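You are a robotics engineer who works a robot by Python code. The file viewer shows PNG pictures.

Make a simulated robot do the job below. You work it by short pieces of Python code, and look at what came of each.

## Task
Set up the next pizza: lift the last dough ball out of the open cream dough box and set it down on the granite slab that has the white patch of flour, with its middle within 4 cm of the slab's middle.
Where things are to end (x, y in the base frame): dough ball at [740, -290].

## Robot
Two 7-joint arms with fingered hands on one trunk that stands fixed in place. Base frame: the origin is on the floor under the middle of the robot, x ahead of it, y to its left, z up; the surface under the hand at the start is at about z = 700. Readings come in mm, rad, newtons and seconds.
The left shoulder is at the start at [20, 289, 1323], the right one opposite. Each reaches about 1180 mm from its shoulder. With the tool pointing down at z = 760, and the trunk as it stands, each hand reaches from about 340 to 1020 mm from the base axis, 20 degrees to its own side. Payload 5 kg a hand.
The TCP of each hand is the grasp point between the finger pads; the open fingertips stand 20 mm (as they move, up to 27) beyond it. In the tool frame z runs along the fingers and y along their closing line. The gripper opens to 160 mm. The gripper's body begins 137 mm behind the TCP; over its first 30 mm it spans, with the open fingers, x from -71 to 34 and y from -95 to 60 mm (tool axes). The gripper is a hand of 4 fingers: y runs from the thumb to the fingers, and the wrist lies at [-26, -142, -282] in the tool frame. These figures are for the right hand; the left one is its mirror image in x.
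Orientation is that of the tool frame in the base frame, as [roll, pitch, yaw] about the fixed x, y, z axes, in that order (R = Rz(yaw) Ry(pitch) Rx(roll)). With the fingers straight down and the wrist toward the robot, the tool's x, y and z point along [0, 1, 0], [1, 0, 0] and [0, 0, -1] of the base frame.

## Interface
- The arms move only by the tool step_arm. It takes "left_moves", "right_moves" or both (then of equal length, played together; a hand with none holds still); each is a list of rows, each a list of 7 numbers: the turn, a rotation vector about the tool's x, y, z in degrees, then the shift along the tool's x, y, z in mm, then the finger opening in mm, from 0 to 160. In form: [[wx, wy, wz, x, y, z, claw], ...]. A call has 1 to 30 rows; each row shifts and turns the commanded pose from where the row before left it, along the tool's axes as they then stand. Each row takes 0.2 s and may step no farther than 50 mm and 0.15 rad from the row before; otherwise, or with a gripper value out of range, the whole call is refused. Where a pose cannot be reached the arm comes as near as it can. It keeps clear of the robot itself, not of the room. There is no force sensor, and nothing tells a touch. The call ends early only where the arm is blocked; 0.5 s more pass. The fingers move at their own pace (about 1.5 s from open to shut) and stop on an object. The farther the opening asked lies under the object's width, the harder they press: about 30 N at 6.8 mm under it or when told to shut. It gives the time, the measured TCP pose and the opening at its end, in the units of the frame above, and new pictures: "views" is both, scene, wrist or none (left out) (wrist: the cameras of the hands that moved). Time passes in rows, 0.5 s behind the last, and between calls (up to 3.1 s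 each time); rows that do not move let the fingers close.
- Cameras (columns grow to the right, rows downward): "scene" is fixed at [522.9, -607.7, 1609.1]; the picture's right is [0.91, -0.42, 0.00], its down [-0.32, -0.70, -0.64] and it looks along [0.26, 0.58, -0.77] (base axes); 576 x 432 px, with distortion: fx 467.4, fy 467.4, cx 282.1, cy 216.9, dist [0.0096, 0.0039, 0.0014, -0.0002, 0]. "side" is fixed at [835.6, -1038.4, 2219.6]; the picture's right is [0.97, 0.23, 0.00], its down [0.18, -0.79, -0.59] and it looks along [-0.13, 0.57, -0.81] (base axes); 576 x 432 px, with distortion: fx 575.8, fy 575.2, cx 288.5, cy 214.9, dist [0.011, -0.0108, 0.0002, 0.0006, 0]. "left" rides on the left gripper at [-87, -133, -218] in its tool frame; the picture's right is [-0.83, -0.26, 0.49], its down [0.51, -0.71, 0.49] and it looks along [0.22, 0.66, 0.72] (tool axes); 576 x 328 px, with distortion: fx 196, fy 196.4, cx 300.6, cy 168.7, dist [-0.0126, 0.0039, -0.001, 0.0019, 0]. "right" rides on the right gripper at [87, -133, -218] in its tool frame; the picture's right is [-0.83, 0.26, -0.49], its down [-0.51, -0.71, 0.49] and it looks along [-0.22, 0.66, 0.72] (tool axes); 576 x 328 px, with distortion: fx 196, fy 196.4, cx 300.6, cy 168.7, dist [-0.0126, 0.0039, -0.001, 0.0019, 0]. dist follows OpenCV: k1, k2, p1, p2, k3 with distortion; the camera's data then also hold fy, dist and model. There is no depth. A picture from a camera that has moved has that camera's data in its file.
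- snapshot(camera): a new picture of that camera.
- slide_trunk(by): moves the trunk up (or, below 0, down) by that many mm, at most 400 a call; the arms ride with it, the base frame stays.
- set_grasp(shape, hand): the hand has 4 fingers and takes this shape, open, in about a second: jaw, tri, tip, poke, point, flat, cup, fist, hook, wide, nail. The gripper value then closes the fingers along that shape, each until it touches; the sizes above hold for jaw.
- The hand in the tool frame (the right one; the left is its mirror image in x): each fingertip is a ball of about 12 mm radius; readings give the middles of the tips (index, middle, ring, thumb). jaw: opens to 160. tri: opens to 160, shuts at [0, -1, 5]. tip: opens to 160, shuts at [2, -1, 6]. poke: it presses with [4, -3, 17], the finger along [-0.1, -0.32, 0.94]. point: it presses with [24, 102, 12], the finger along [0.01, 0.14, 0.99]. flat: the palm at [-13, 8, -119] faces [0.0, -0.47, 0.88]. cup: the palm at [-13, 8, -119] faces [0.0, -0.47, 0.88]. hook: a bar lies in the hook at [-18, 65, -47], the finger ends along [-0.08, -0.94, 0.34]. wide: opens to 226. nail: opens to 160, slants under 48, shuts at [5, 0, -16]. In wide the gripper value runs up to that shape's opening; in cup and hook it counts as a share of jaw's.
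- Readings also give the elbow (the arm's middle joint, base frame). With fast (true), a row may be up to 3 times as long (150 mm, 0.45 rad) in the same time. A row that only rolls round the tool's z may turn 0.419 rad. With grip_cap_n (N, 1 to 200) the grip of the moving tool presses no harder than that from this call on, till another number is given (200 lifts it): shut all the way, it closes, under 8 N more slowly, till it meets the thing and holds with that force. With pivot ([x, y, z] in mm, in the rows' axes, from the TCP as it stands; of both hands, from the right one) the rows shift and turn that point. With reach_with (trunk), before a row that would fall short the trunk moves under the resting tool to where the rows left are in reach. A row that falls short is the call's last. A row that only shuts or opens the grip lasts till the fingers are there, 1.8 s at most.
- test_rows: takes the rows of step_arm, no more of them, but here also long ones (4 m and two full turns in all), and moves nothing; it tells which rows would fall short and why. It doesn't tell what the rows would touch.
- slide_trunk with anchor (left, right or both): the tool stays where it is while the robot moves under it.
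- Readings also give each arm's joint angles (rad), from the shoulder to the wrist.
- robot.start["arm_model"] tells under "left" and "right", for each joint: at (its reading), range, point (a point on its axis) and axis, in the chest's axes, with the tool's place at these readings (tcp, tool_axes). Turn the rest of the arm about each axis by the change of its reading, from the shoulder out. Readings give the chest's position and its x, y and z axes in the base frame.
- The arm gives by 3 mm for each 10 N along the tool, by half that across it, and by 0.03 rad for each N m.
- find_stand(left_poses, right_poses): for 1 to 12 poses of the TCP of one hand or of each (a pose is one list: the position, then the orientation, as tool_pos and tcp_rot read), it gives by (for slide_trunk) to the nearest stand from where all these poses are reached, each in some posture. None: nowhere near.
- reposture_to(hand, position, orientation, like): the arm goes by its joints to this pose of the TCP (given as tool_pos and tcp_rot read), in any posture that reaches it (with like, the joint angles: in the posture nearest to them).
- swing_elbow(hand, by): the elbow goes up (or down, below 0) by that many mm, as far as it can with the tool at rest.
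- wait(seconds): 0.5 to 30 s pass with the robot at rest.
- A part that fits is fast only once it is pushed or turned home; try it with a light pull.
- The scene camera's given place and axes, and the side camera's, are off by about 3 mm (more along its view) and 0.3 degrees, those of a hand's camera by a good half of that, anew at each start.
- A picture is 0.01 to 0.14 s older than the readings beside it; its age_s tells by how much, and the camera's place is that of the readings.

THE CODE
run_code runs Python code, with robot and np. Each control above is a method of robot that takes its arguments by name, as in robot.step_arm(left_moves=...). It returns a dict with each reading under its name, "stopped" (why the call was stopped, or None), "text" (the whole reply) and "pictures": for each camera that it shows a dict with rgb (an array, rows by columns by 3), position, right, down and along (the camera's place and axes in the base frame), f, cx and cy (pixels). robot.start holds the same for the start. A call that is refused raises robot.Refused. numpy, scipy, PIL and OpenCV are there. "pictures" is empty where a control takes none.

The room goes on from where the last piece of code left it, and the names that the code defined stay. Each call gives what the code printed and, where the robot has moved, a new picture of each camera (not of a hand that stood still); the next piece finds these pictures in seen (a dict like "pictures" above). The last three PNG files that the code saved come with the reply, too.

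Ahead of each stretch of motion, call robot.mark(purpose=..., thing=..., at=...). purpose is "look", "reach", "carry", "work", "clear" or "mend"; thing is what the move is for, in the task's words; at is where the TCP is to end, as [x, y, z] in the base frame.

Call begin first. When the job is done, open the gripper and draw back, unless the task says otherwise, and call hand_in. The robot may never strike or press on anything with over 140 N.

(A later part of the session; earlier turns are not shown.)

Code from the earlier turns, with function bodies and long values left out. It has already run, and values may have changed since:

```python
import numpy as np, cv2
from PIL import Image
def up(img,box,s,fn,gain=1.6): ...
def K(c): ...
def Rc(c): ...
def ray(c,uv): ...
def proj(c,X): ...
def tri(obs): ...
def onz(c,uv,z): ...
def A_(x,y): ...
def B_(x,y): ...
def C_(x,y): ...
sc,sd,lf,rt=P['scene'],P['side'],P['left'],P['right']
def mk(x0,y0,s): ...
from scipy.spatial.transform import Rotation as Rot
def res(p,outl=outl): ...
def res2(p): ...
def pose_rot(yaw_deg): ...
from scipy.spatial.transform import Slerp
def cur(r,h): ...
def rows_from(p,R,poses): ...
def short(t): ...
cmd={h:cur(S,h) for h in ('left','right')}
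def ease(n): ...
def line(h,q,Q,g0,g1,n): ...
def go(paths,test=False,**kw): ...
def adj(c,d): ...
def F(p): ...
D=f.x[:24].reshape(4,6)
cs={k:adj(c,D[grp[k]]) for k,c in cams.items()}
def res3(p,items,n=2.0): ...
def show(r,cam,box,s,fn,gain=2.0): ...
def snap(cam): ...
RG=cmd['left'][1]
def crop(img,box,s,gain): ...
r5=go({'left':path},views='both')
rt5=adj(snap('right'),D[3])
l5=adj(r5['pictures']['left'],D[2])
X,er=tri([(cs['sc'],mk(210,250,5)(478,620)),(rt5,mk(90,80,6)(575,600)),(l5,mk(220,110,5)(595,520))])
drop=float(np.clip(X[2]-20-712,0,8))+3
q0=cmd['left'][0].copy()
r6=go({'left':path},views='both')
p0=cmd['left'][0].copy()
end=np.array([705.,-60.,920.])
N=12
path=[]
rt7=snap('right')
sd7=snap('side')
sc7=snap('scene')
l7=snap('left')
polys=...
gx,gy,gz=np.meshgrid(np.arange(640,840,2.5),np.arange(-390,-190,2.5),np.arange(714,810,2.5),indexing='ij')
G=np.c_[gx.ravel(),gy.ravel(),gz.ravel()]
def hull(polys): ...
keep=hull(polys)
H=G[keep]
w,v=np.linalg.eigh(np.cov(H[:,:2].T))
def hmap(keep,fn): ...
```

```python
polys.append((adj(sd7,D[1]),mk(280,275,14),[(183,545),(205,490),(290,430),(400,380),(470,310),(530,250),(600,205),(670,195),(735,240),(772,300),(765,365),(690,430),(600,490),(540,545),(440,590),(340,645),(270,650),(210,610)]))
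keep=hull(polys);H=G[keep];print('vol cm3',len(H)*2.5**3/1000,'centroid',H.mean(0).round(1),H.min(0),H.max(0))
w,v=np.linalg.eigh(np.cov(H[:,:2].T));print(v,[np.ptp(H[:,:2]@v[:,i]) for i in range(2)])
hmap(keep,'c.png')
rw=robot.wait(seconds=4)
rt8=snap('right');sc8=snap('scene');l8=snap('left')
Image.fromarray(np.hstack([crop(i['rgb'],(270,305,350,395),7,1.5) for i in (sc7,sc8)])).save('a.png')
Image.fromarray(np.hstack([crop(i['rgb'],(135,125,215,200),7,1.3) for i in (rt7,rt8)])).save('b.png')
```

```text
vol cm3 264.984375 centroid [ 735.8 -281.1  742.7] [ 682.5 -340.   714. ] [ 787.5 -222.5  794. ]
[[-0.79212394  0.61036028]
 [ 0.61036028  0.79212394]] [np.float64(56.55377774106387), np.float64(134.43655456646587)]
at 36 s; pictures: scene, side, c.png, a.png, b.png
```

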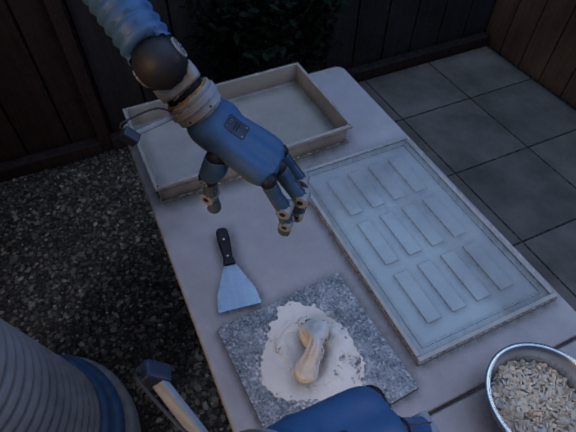

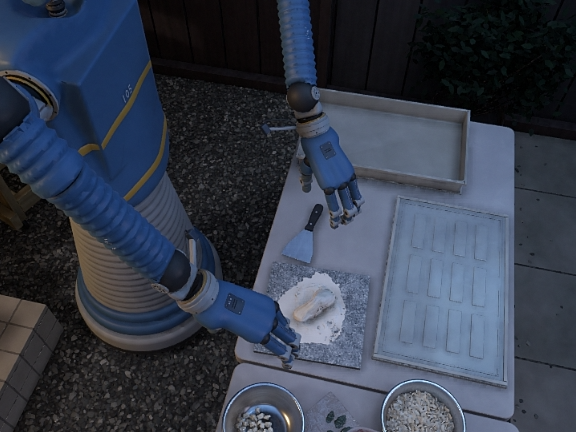

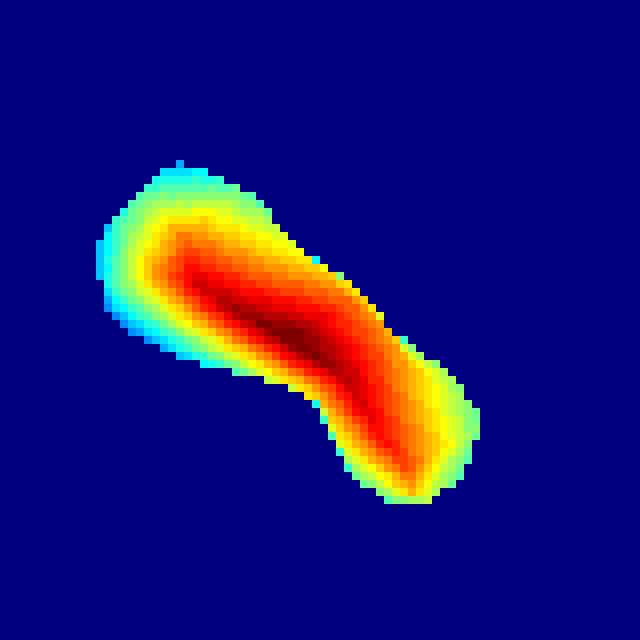

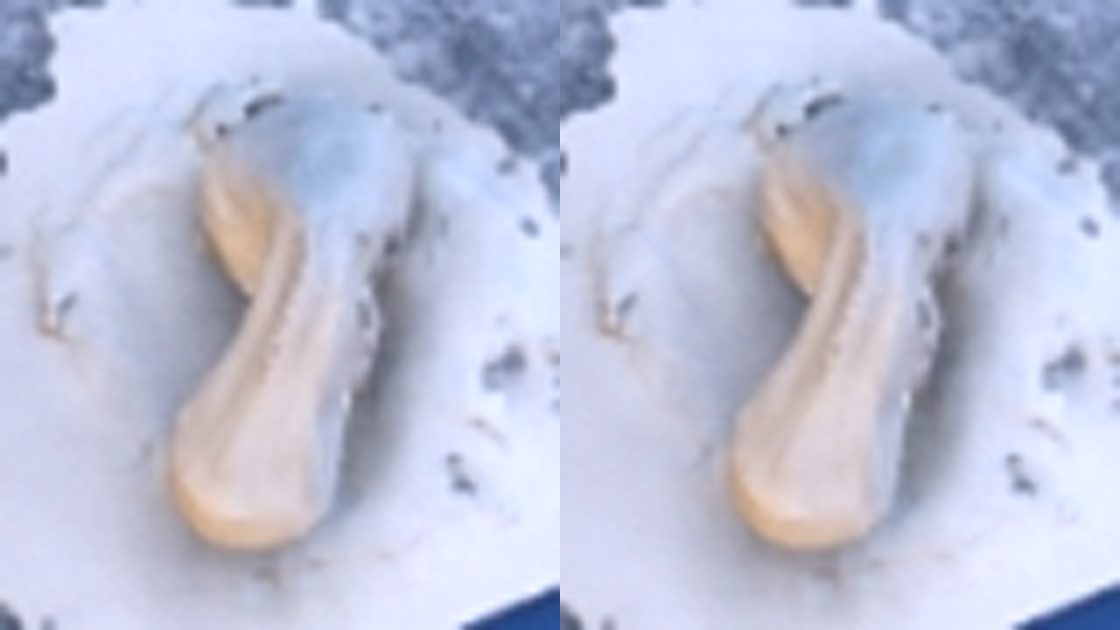

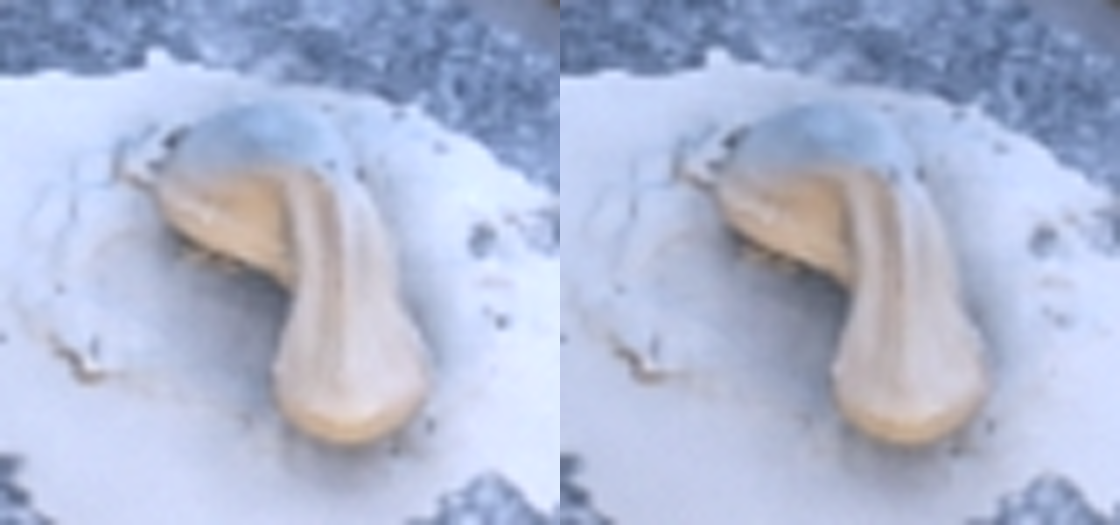

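```python
QM=pose_rot(52)
ax=QM.apply([0,1,0])[:2];lx=QM.apply([1,0,0])[:2]
Hm=H[(H[:,2]>722)&(H[:,2]<760)]
s_=Hm[:,:2]@ax;t_=Hm[:,:2]@lx
for lo in np.arange(s_.min(),s_.max(),12):
    m=(s_>=lo)&(s_<lo+12);print(round(lo),t_[m].min().round(),t_[m].max().round(),t_[m].mean().round())
smid=(s_.min()+s_.max())/2
tn=t_[s_<s_.min()+25].mean();tf=t_[s_>s_.max()-25].mean();print(smid,tn,tf,np.ptp(s_))
c2d=ax*(smid+0.7)+lx*((tn+tf)/2-2);print(c2d)
mt=np.array([*c2d,742.])
cmd['right']=cur(rw,'right');p0,R0=cmd['right'];sl=Slerp([0,1],Rot.concatenate([R0,QM]))
N=19;pathM=[]
for i in range(1,N+1):
    sh=0.5-0.5*np.cos(np.pi*min(1,i/12))
    sv=0.5-0.5*np.cos(np.pi*i/N)
    pathM.append((p0+(mt-p0)*np.array([sh,sh,sv]),sl(sh),160))
print(np.array([q for q,_,_ in pathM]).round(0))
go({'right':pathM},test=True)
print(robot.test_rows(right_moves=rows_from(*cmd['right'],pathM))['text'])
```

```text
161 -769.0 -732.0 -749.0
173 -773.0 -730.0 -750.0
185 -773.0 -730.0 -752.0
197 -773.0 -735.0 -755.0
209 -775.0 -739.0 -758.0
221 -776.0 -736.0 -758.0
233 -775.0 -730.0 -755.0
245 -776.0 -726.0 -753.0
257 -779.0 -723.0 -752.0
269 -778.0 -722.0 -751.0
281 -776.0 -726.0 -751.0
293 -761.0 -738.0 -751.0
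228.0202891336916 -749.7750104244018 -751.0806237427371 134.3949472344779
[ 733.73548182 -283.00677254]
[[ 629. -512.  986.]
 [ 635. -501.  981.]
 [ 643. -482.  973.]
 [ 654. -458.  962.]
 [ 667. -430.  948.]
 [ 681. -400.  932.]
 [ 694. -369.  914.]
 [ 707. -341.  895.]
 [ 718. -317.  875.]
 [ 727. -299.  855.]
 [ 732. -287.  835.]
 [ 734. -283.  815.]
 [ 734. -283.  798.]
 [ 734. -283.  782.]
 [ 734. -283.  768.]
 [ 734. -283.  757.]
 [ 734. -283.  749.]
 [ 734. -283.  744.]
 [ 734. -283.  742.]]
right_moves 19 max step 37.6 6.7
every row is in reach
every row is in reach
right fingertips at the last pose, as now bent (base frame): [[782.0, -204.0, 736.0], [806.0, -222.0, 735.0], [830.0, -239.0, 741.0], [678.0, -356.0, 737.0]]
at 36 s; pictures: scene, side
```

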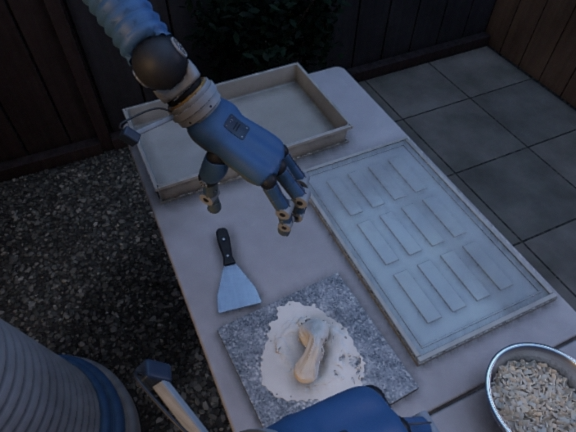

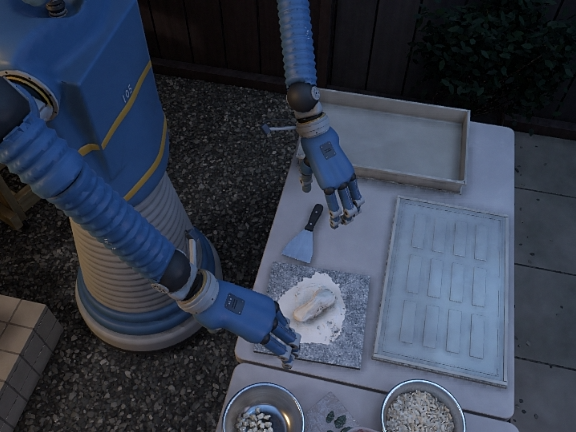

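```python
robot.mark(purpose='mend',thing='dough ball',at=mt.tolist())
r9=go({'right':pathM},views='both')
up(snap('left')['rgb'],(310,90,440,220),7,'a.png',1.6);up(r9['pictures']['right']['rgb'],(190,110,380,320),5,'b.png',1.5);up(snap('side')['rgb'],(260,250,370,360),8,'c.png',1.4)
```

```text
right_moves 19 max step 37.6 6.7
every row is in reach
time: 40.6
left_tool_pos: [706.0, -59.8, 921.7]
left_tcp_rot: [-3.14, -0.001, 0.828]
left_gripper_width: 116.7
left_shape: jaw
left_fingertips: [[-9.5, 72.0, 6.1], [18.8, 72.4, 5.8], [49.1, 72.8, 0.2], [0.0, -73.9, 3.6]]
left_joint angles: [1.902, 0.209, 0.857, 1.646, -1.937, -0.442, 1.033]
left_elbow: [442.9, 355.6, 1447.5]
right_tool_pos: [736.9, -282.6, 741.5]
right_tcp_rot: [3.14, -0.006, 2.479]
right_gripper_width: 159.8
right_shape: jaw
right_fingertips: [[10.9, 90.9, 4.9], [-19.1, 92.1, 6.6], [-47.7, 92.8, 1.0], [0.2, -93.7, 2.6]]
right_joint angles: [1.55, 0.73, 0.871, 1.375, -0.742, -0.297, -0.915]
right_elbow: [372.1, -566.2, 1296.7]
right joints allow a turn about the tool's z of: [1.571, -1.047]
trunk travel left (down, up): [-325.0, 365.0]
chest position: [21.5, 6.1, 1323.5]
chest axes: [[0.9999, 0.0, -0.0161], [-0.0001, 1.0, -0.0036], [0.0161, 0.0036, 0.9999]]
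at 41 s; pictures: scene, right, side, a.png, b.png, c.png
```

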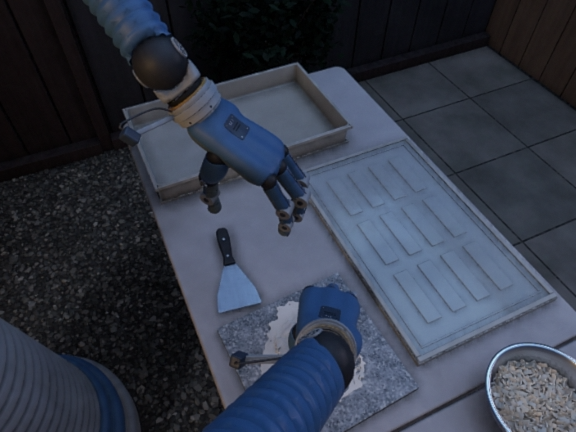

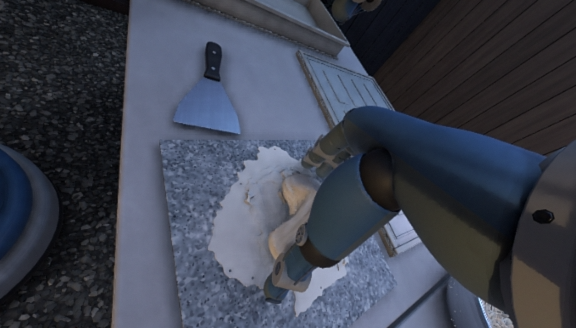

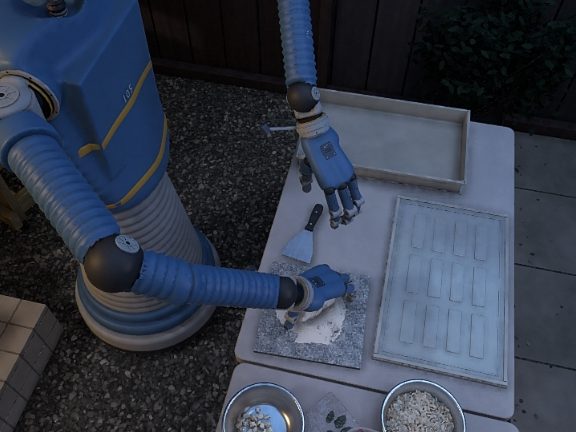

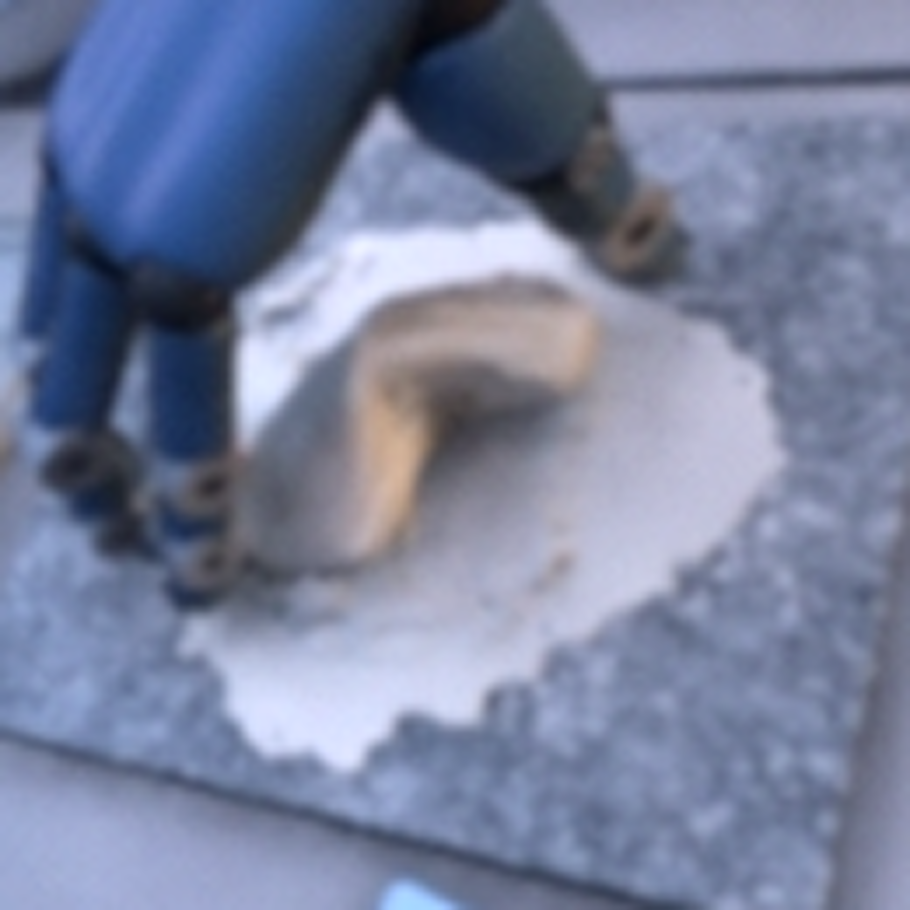

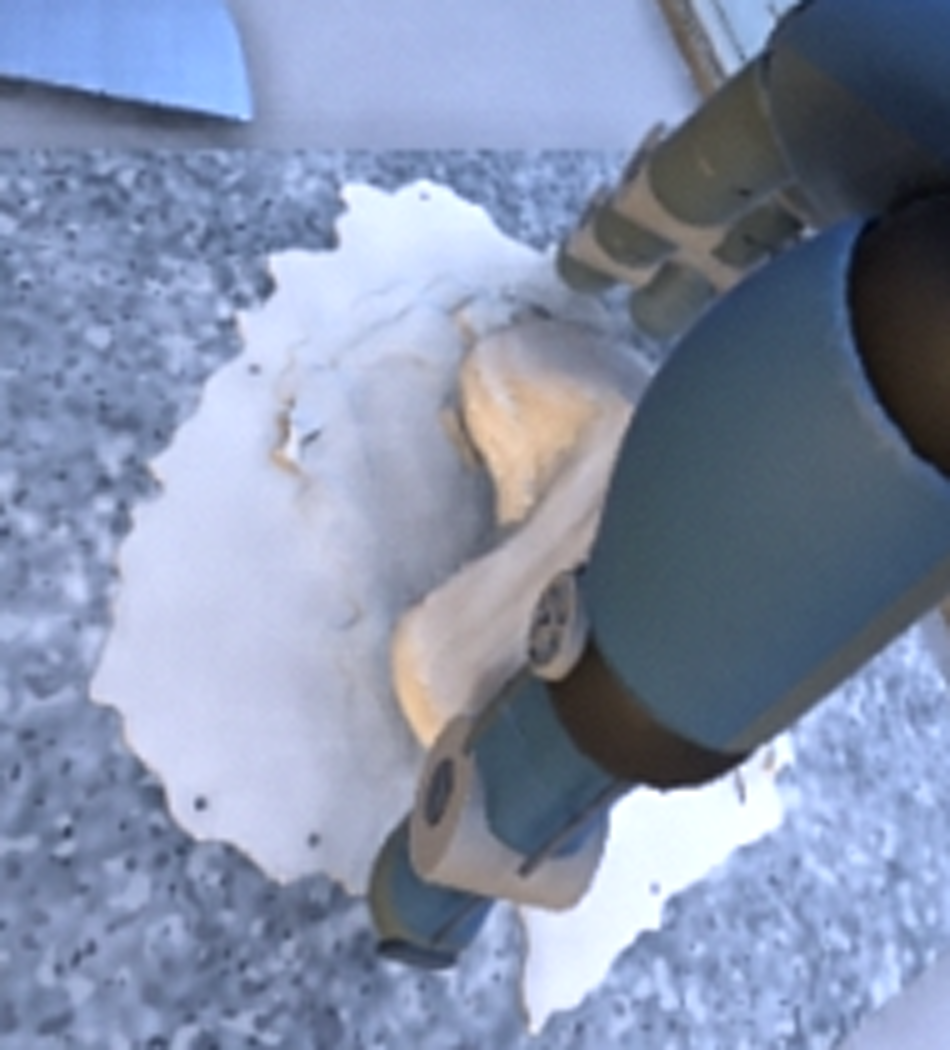

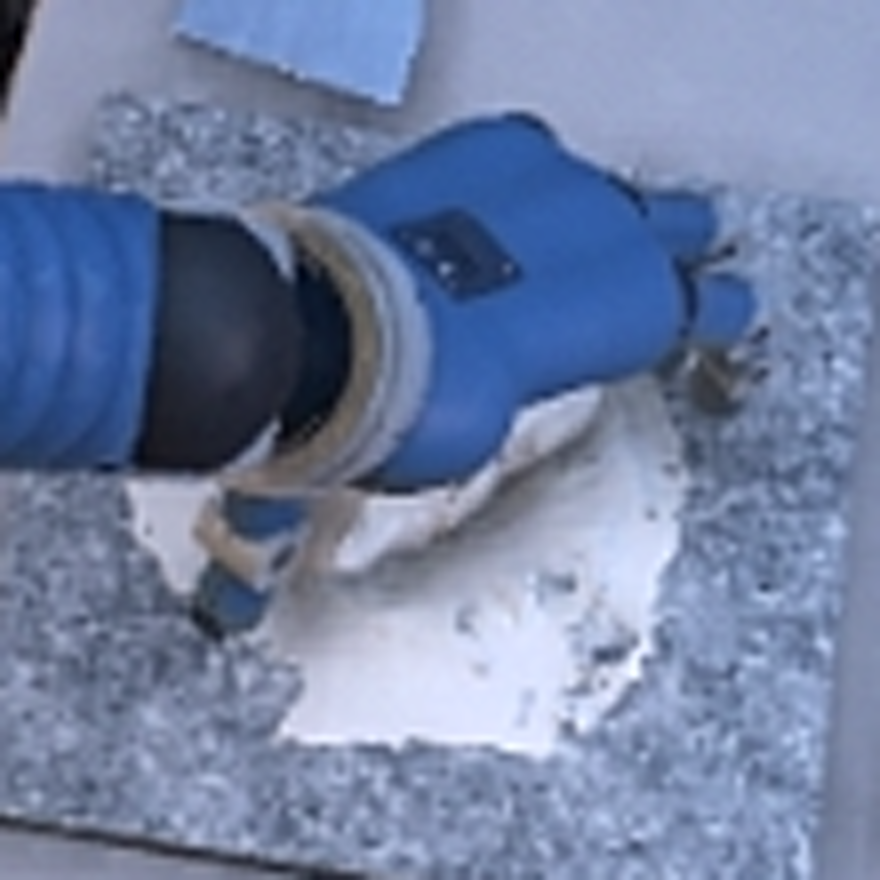

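```python
robot.mark(purpose='mend',thing='dough ball',at=[737.,-283.,742.])
r10=robot.step_arm(right_moves=[[0,0,0,0,0,0,g] for g in (146,134,124,115,107,100,93,87,82,82,82)],grip_cap_n=15,views='both')
print(r10['text'])
up(snap('left')['rgb'],(310,90,440,220),7,'a.png',1.6);up(r10['pictures']['right']['rgb'],(190,110,380,320),5,'b.png',1.5);up(snap('side')['rgb'],(260,250,370,360),8,'c.png',1.4)
```

```text
time: 44.5
left_tool_pos: [706.1, -59.8, 921.7]
left_tcp_rot: [-3.14, -0.001, 0.828]
left_gripper_width: 116.7
left_shape: jaw
left_fingertips: [[-9.5, 72.0, 6.1], [18.8, 72.4, 5.8], [49.1, 72.8, 0.2], [0.0, -73.9, 3.6]]
left_joint angles: [1.902, 0.209, 0.857, 1.646, -1.936, -0.442, 1.031]
left_elbow: [442.9, 355.6, 1447.5]
right_tool_pos: [736.4, -282.2, 741.2]
right_tcp_rot: [3.14, -0.006, 2.479]
right_gripper_width: 73.8
right_shape: jaw
right_fingertips: [[11.3, 48.3, 6.1], [-19.6, 52.3, 6.5], [-48.4, 43.8, 0.4], [-0.6, -51.7, 5.7]]
right_joint angles: [1.546, 0.73, 0.874, 1.372, -0.74, -0.297, -0.916]
right_elbow: [368.7, -565.8, 1293.1]
right joints allow a turn about the tool's z of: [1.571, -1.047]
trunk travel left (down, up): [-325.0, 365.0]
chest position: [21.6, 6.1, 1323.5]
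chest axes: [[0.9999, 0.0, -0.0162], [0.0, 1.0, -0.0035], [0.0162, 0.0035, 0.9999]]
at 45 s; pictures: scene, right, side, a.png, b.png, c.png
```

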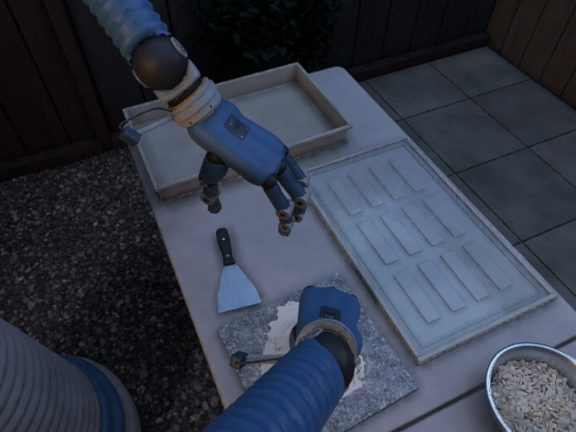

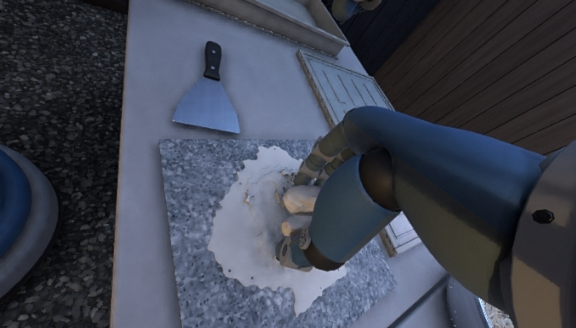

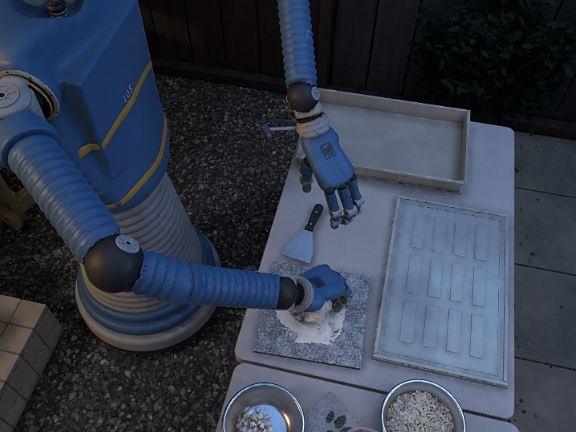

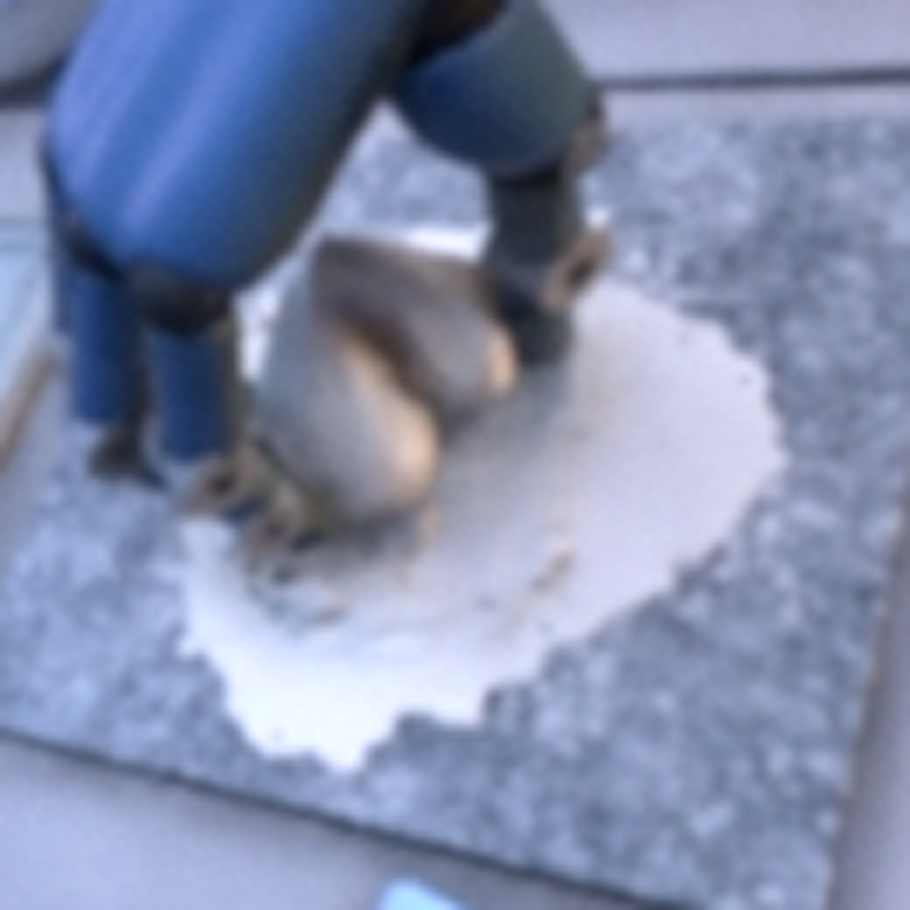

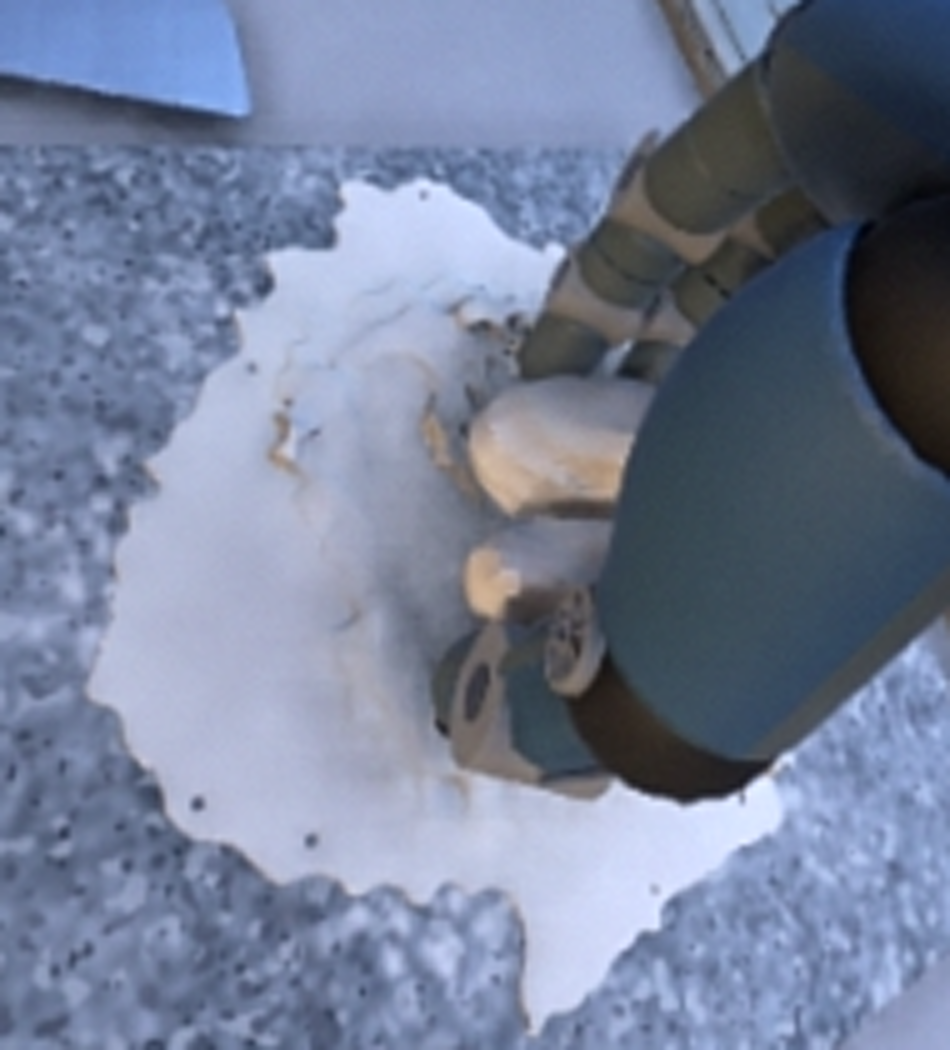

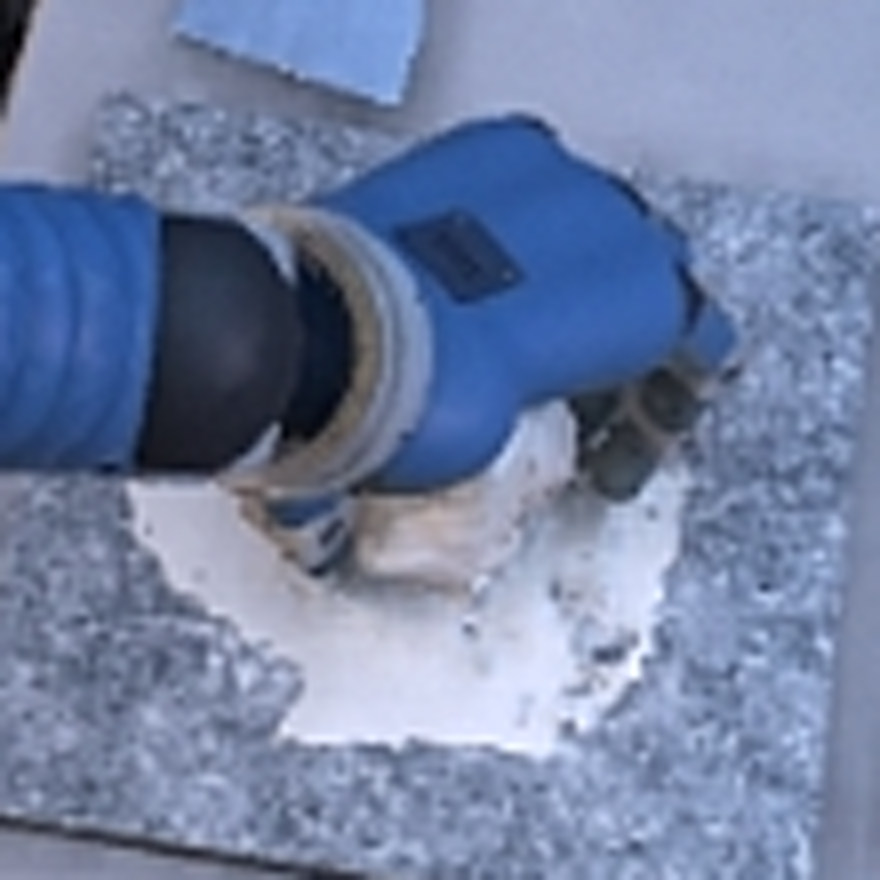

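```python
p0,R0=cmd['right'];end=np.array([665.,-470.,940.]);QE=pose_rot(15);sl=Slerp([0,1],Rot.concatenate([R0,QE]))
path=[(p0,R0,g) for g in (100,120,135,135)]
N=13
for i in range(1,N+1):
    sv=0.5-0.5*np.cos(np.pi*min(1,i/10))
    sh=0.5-0.5*np.cos(np.pi*np.clip((i-4)/(N-4),0,1))
    path.append((p0+(end-p0)*np.array([sh,sh,sv]),sl(sh),135))
print(np.array([q for q,_,_ in path]).round(0))
robot.mark(purpose='clear',thing='dough ball',at=end.tolist())
r11=go({'right':path},views='both')
rtA=snap('right');sdA=snap('side');scA=snap('scene');lA=snap('left')
up(lA['rgb'],(320,100,430,210),8,'a.png',1.5);up(sdA['rgb'],(280,275,350,335),14,'b.png',1.25)
u=proj(rtA,[738,-288,735])[0].round().astype(int);print(u);bxR=(u[0]-55,u[1]-55,u[0]+55,u[1]+55)
up(rtA['rgb'],bxR,8,'c.png',1.3)
```

```text
[[ 734. -283.  742.]
 [ 734. -283.  742.]
 [ 734. -283.  742.]
 [ 734. -283.  742.]
 [ 734. -283.  747.]
 [ 734. -283.  761.]
 [ 734. -283.  783.]
 [ 734. -283.  810.]
 [ 732. -289.  841.]
 [ 726. -305.  872.]
 [ 717. -330.  899.]
 [ 705. -360.  921.]
 [ 693. -393.  935.]
 [ 682. -423.  940.]
 [ 673. -448.  940.]
 [ 667. -464.  940.]
 [ 665. -470.  940.]]
right_moves 17 max step 39.2 6.4
every row is in reach
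time: 51.5
left_tool_pos: [705.8, -59.7, 921.6]
left_tcp_rot: [-3.14, -0.001, 0.828]
left_gripper_width: 116.7
left_shape: jaw
left_fingertips: [[-9.5, 72.0, 6.1], [18.8, 72.4, 5.8], [49.1, 72.8, 0.2], [0.0, -73.9, 3.6]]
left_joint angles: [1.902, 0.209, 0.855, 1.644, -1.932, -0.438, 1.028]
left_elbow: [446.0, 355.8, 1447.6]
right_tool_pos: [664.8, -472.4, 938.5]
right_tcp_rot: [-3.141, -0.006, 1.833]
right_gripper_width: 133.5
right_shape: jaw
right_fingertips: [[11.2, 79.7, 6.4], [-18.7, 80.1, 5.7], [-48.7, 81.2, 0.1], [0.4, -81.1, 2.7]]
right_joint angles: [2.426, 0.717, -0.051, 1.88, -0.695, 0.058, -0.223]
right_elbow: [266.3, -584.9, 1554.8]
right joints allow a turn about the tool's z of: [1.396, -2.967]
trunk travel left (down, up): [-325.0, 365.0]
chest position: [20.6, 3.1, 1325.0]
chest axes: [[0.9999, -0.0001, -0.0154], [0.0001, 1.0, -0.0028], [0.0154, 0.0028, 0.9999]]
[214 166]
at 52 s; pictures: scene, right, side, a.png, b.png, c.png
```

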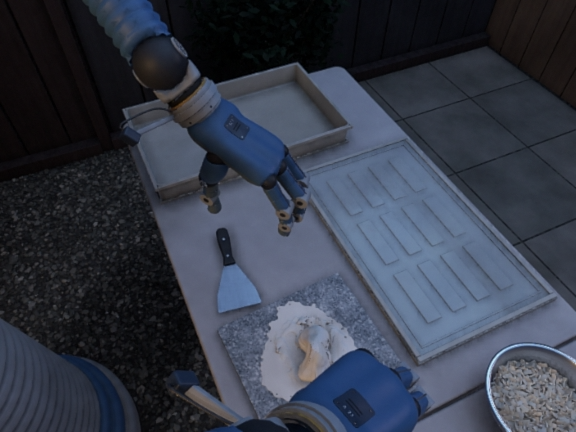

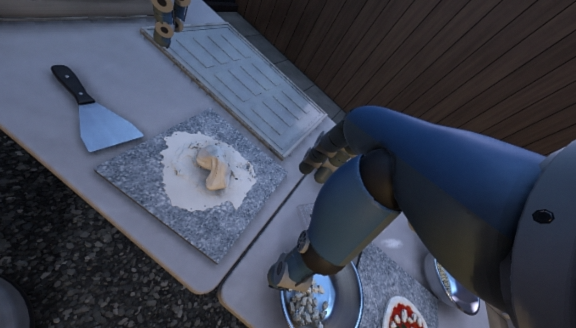

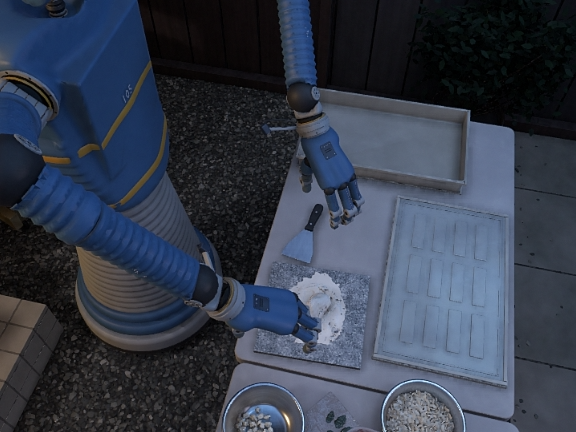

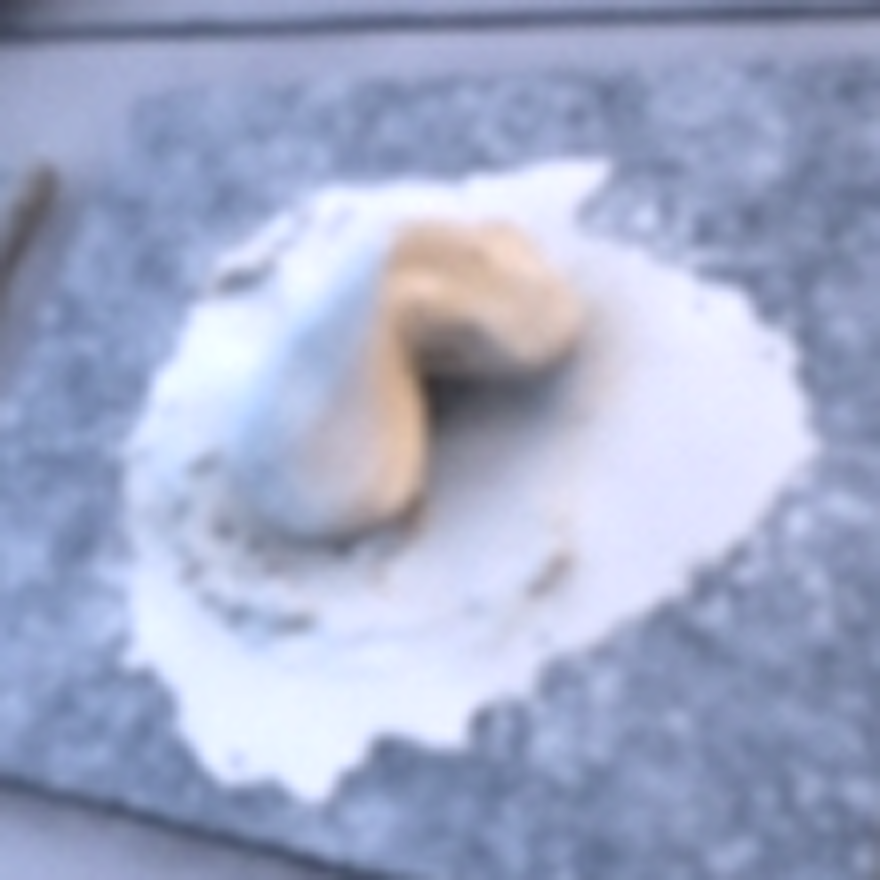

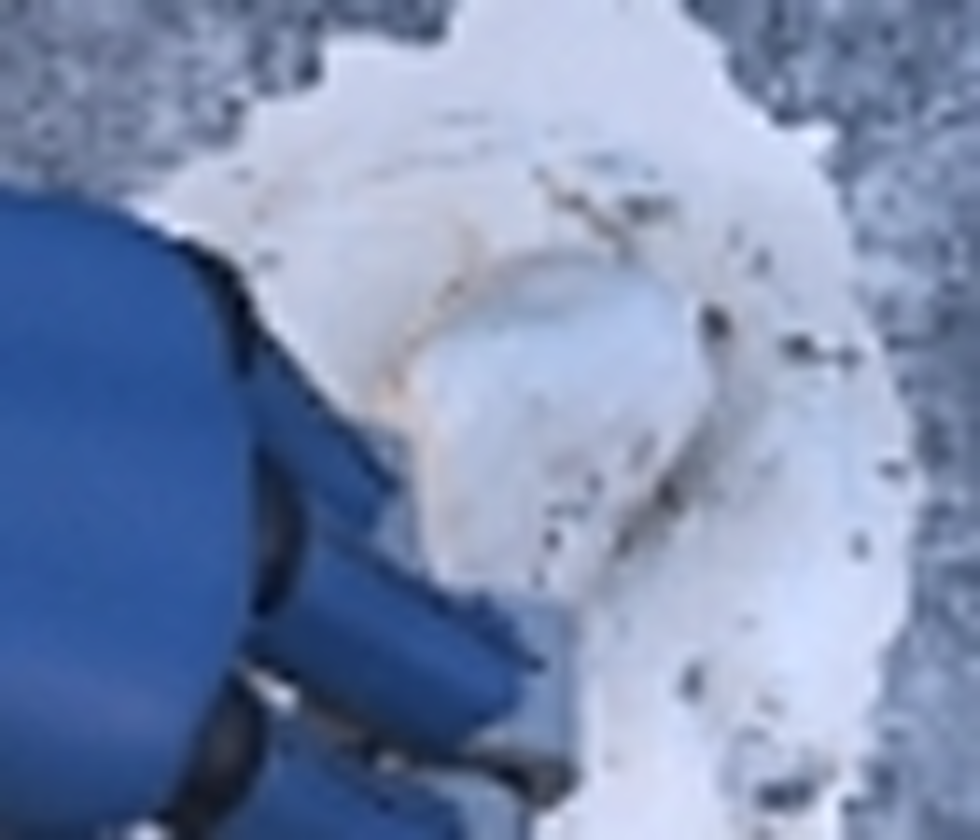

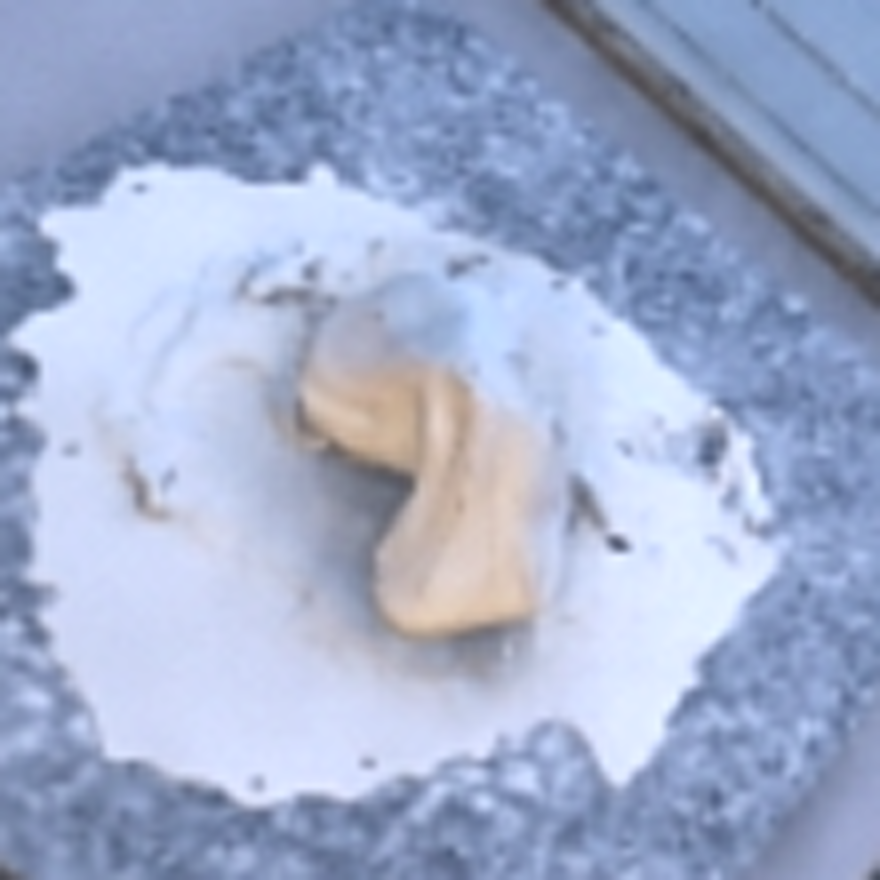

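```python
polys2=[(adj(lA,D[2]),mk(320,100,8),[(228,470),(255,390),(310,315),(370,245),(410,222),(500,222),(555,265),(585,315),(565,360),(500,380),(428,375),(428,460),(405,515),(330,543),(265,525)]),
(adj(rtA,D[3]),mk(bxR[0],bxR[1],8),[(300,400),(320,325),(370,285),(430,272),(490,310),(530,390),(560,440),(568,540),(540,610),(480,630),(415,640),(378,605),(378,545),(415,478),(350,450)]),
(adj(sdA,D[1]),mk(280,275,14),[(410,365),(480,295),(560,255),(640,262),(695,310),(712,390),(660,480),(600,570),(560,680),(400,760),(200,700),(200,500),(380,440)])]
keep=hull(polys2);H=G[keep];cen=H.mean(0);print('vol',len(H)*2.5**3/1000,'centroid',cen.round(1),'off',np.hypot(cen[0]-740,cen[1]+290).round(1),H.min(0),H.max(0))
w,v=np.linalg.eigh(np.cov(H[:,:2].T));print([np.ptp(H[:,:2]@v[:,i]).round() for i in range(2)])
Image.fromarray(np.hstack([crop(i['rgb'],(210,70,530,432),2,1.4) for i in (sd,sdA)])).save('a.png')
up(scA['rgb'],(250,295,370,405),8,'b.png',1.5)
```

```text
vol 265.171875 centroid [ 735.7 -293.3  741.2] off 5.4 [ 687.5 -345.   714. ] [ 777.5 -237.5  796.5]
[np.float64(66.0), np.float64(115.0)]
at 52 s; pictures: a.png, b.png
```

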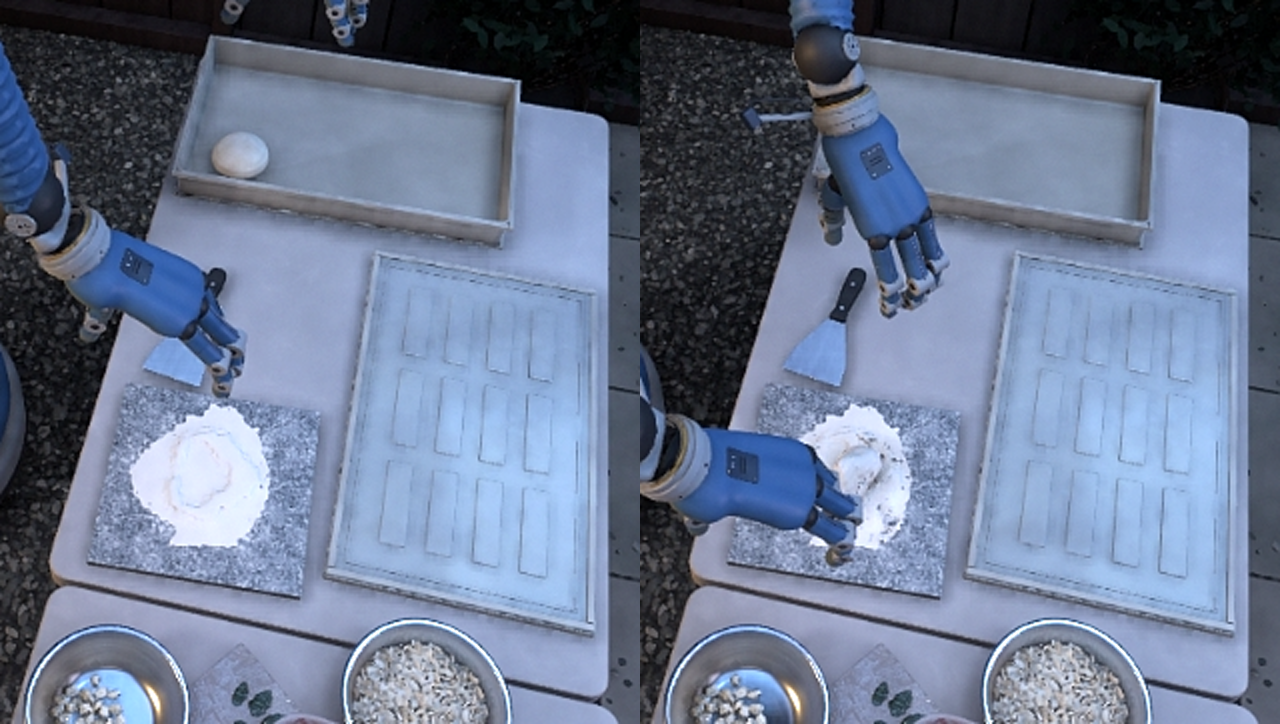

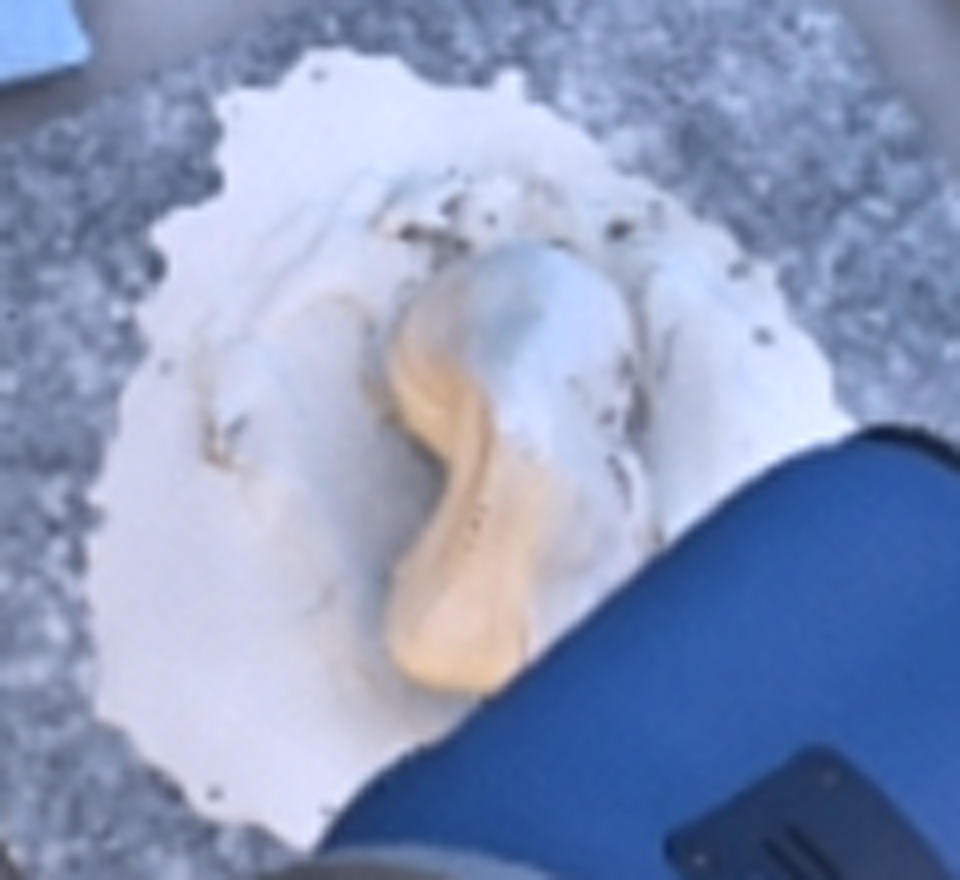

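Request:
hand_in()

```text
Handed in.
```

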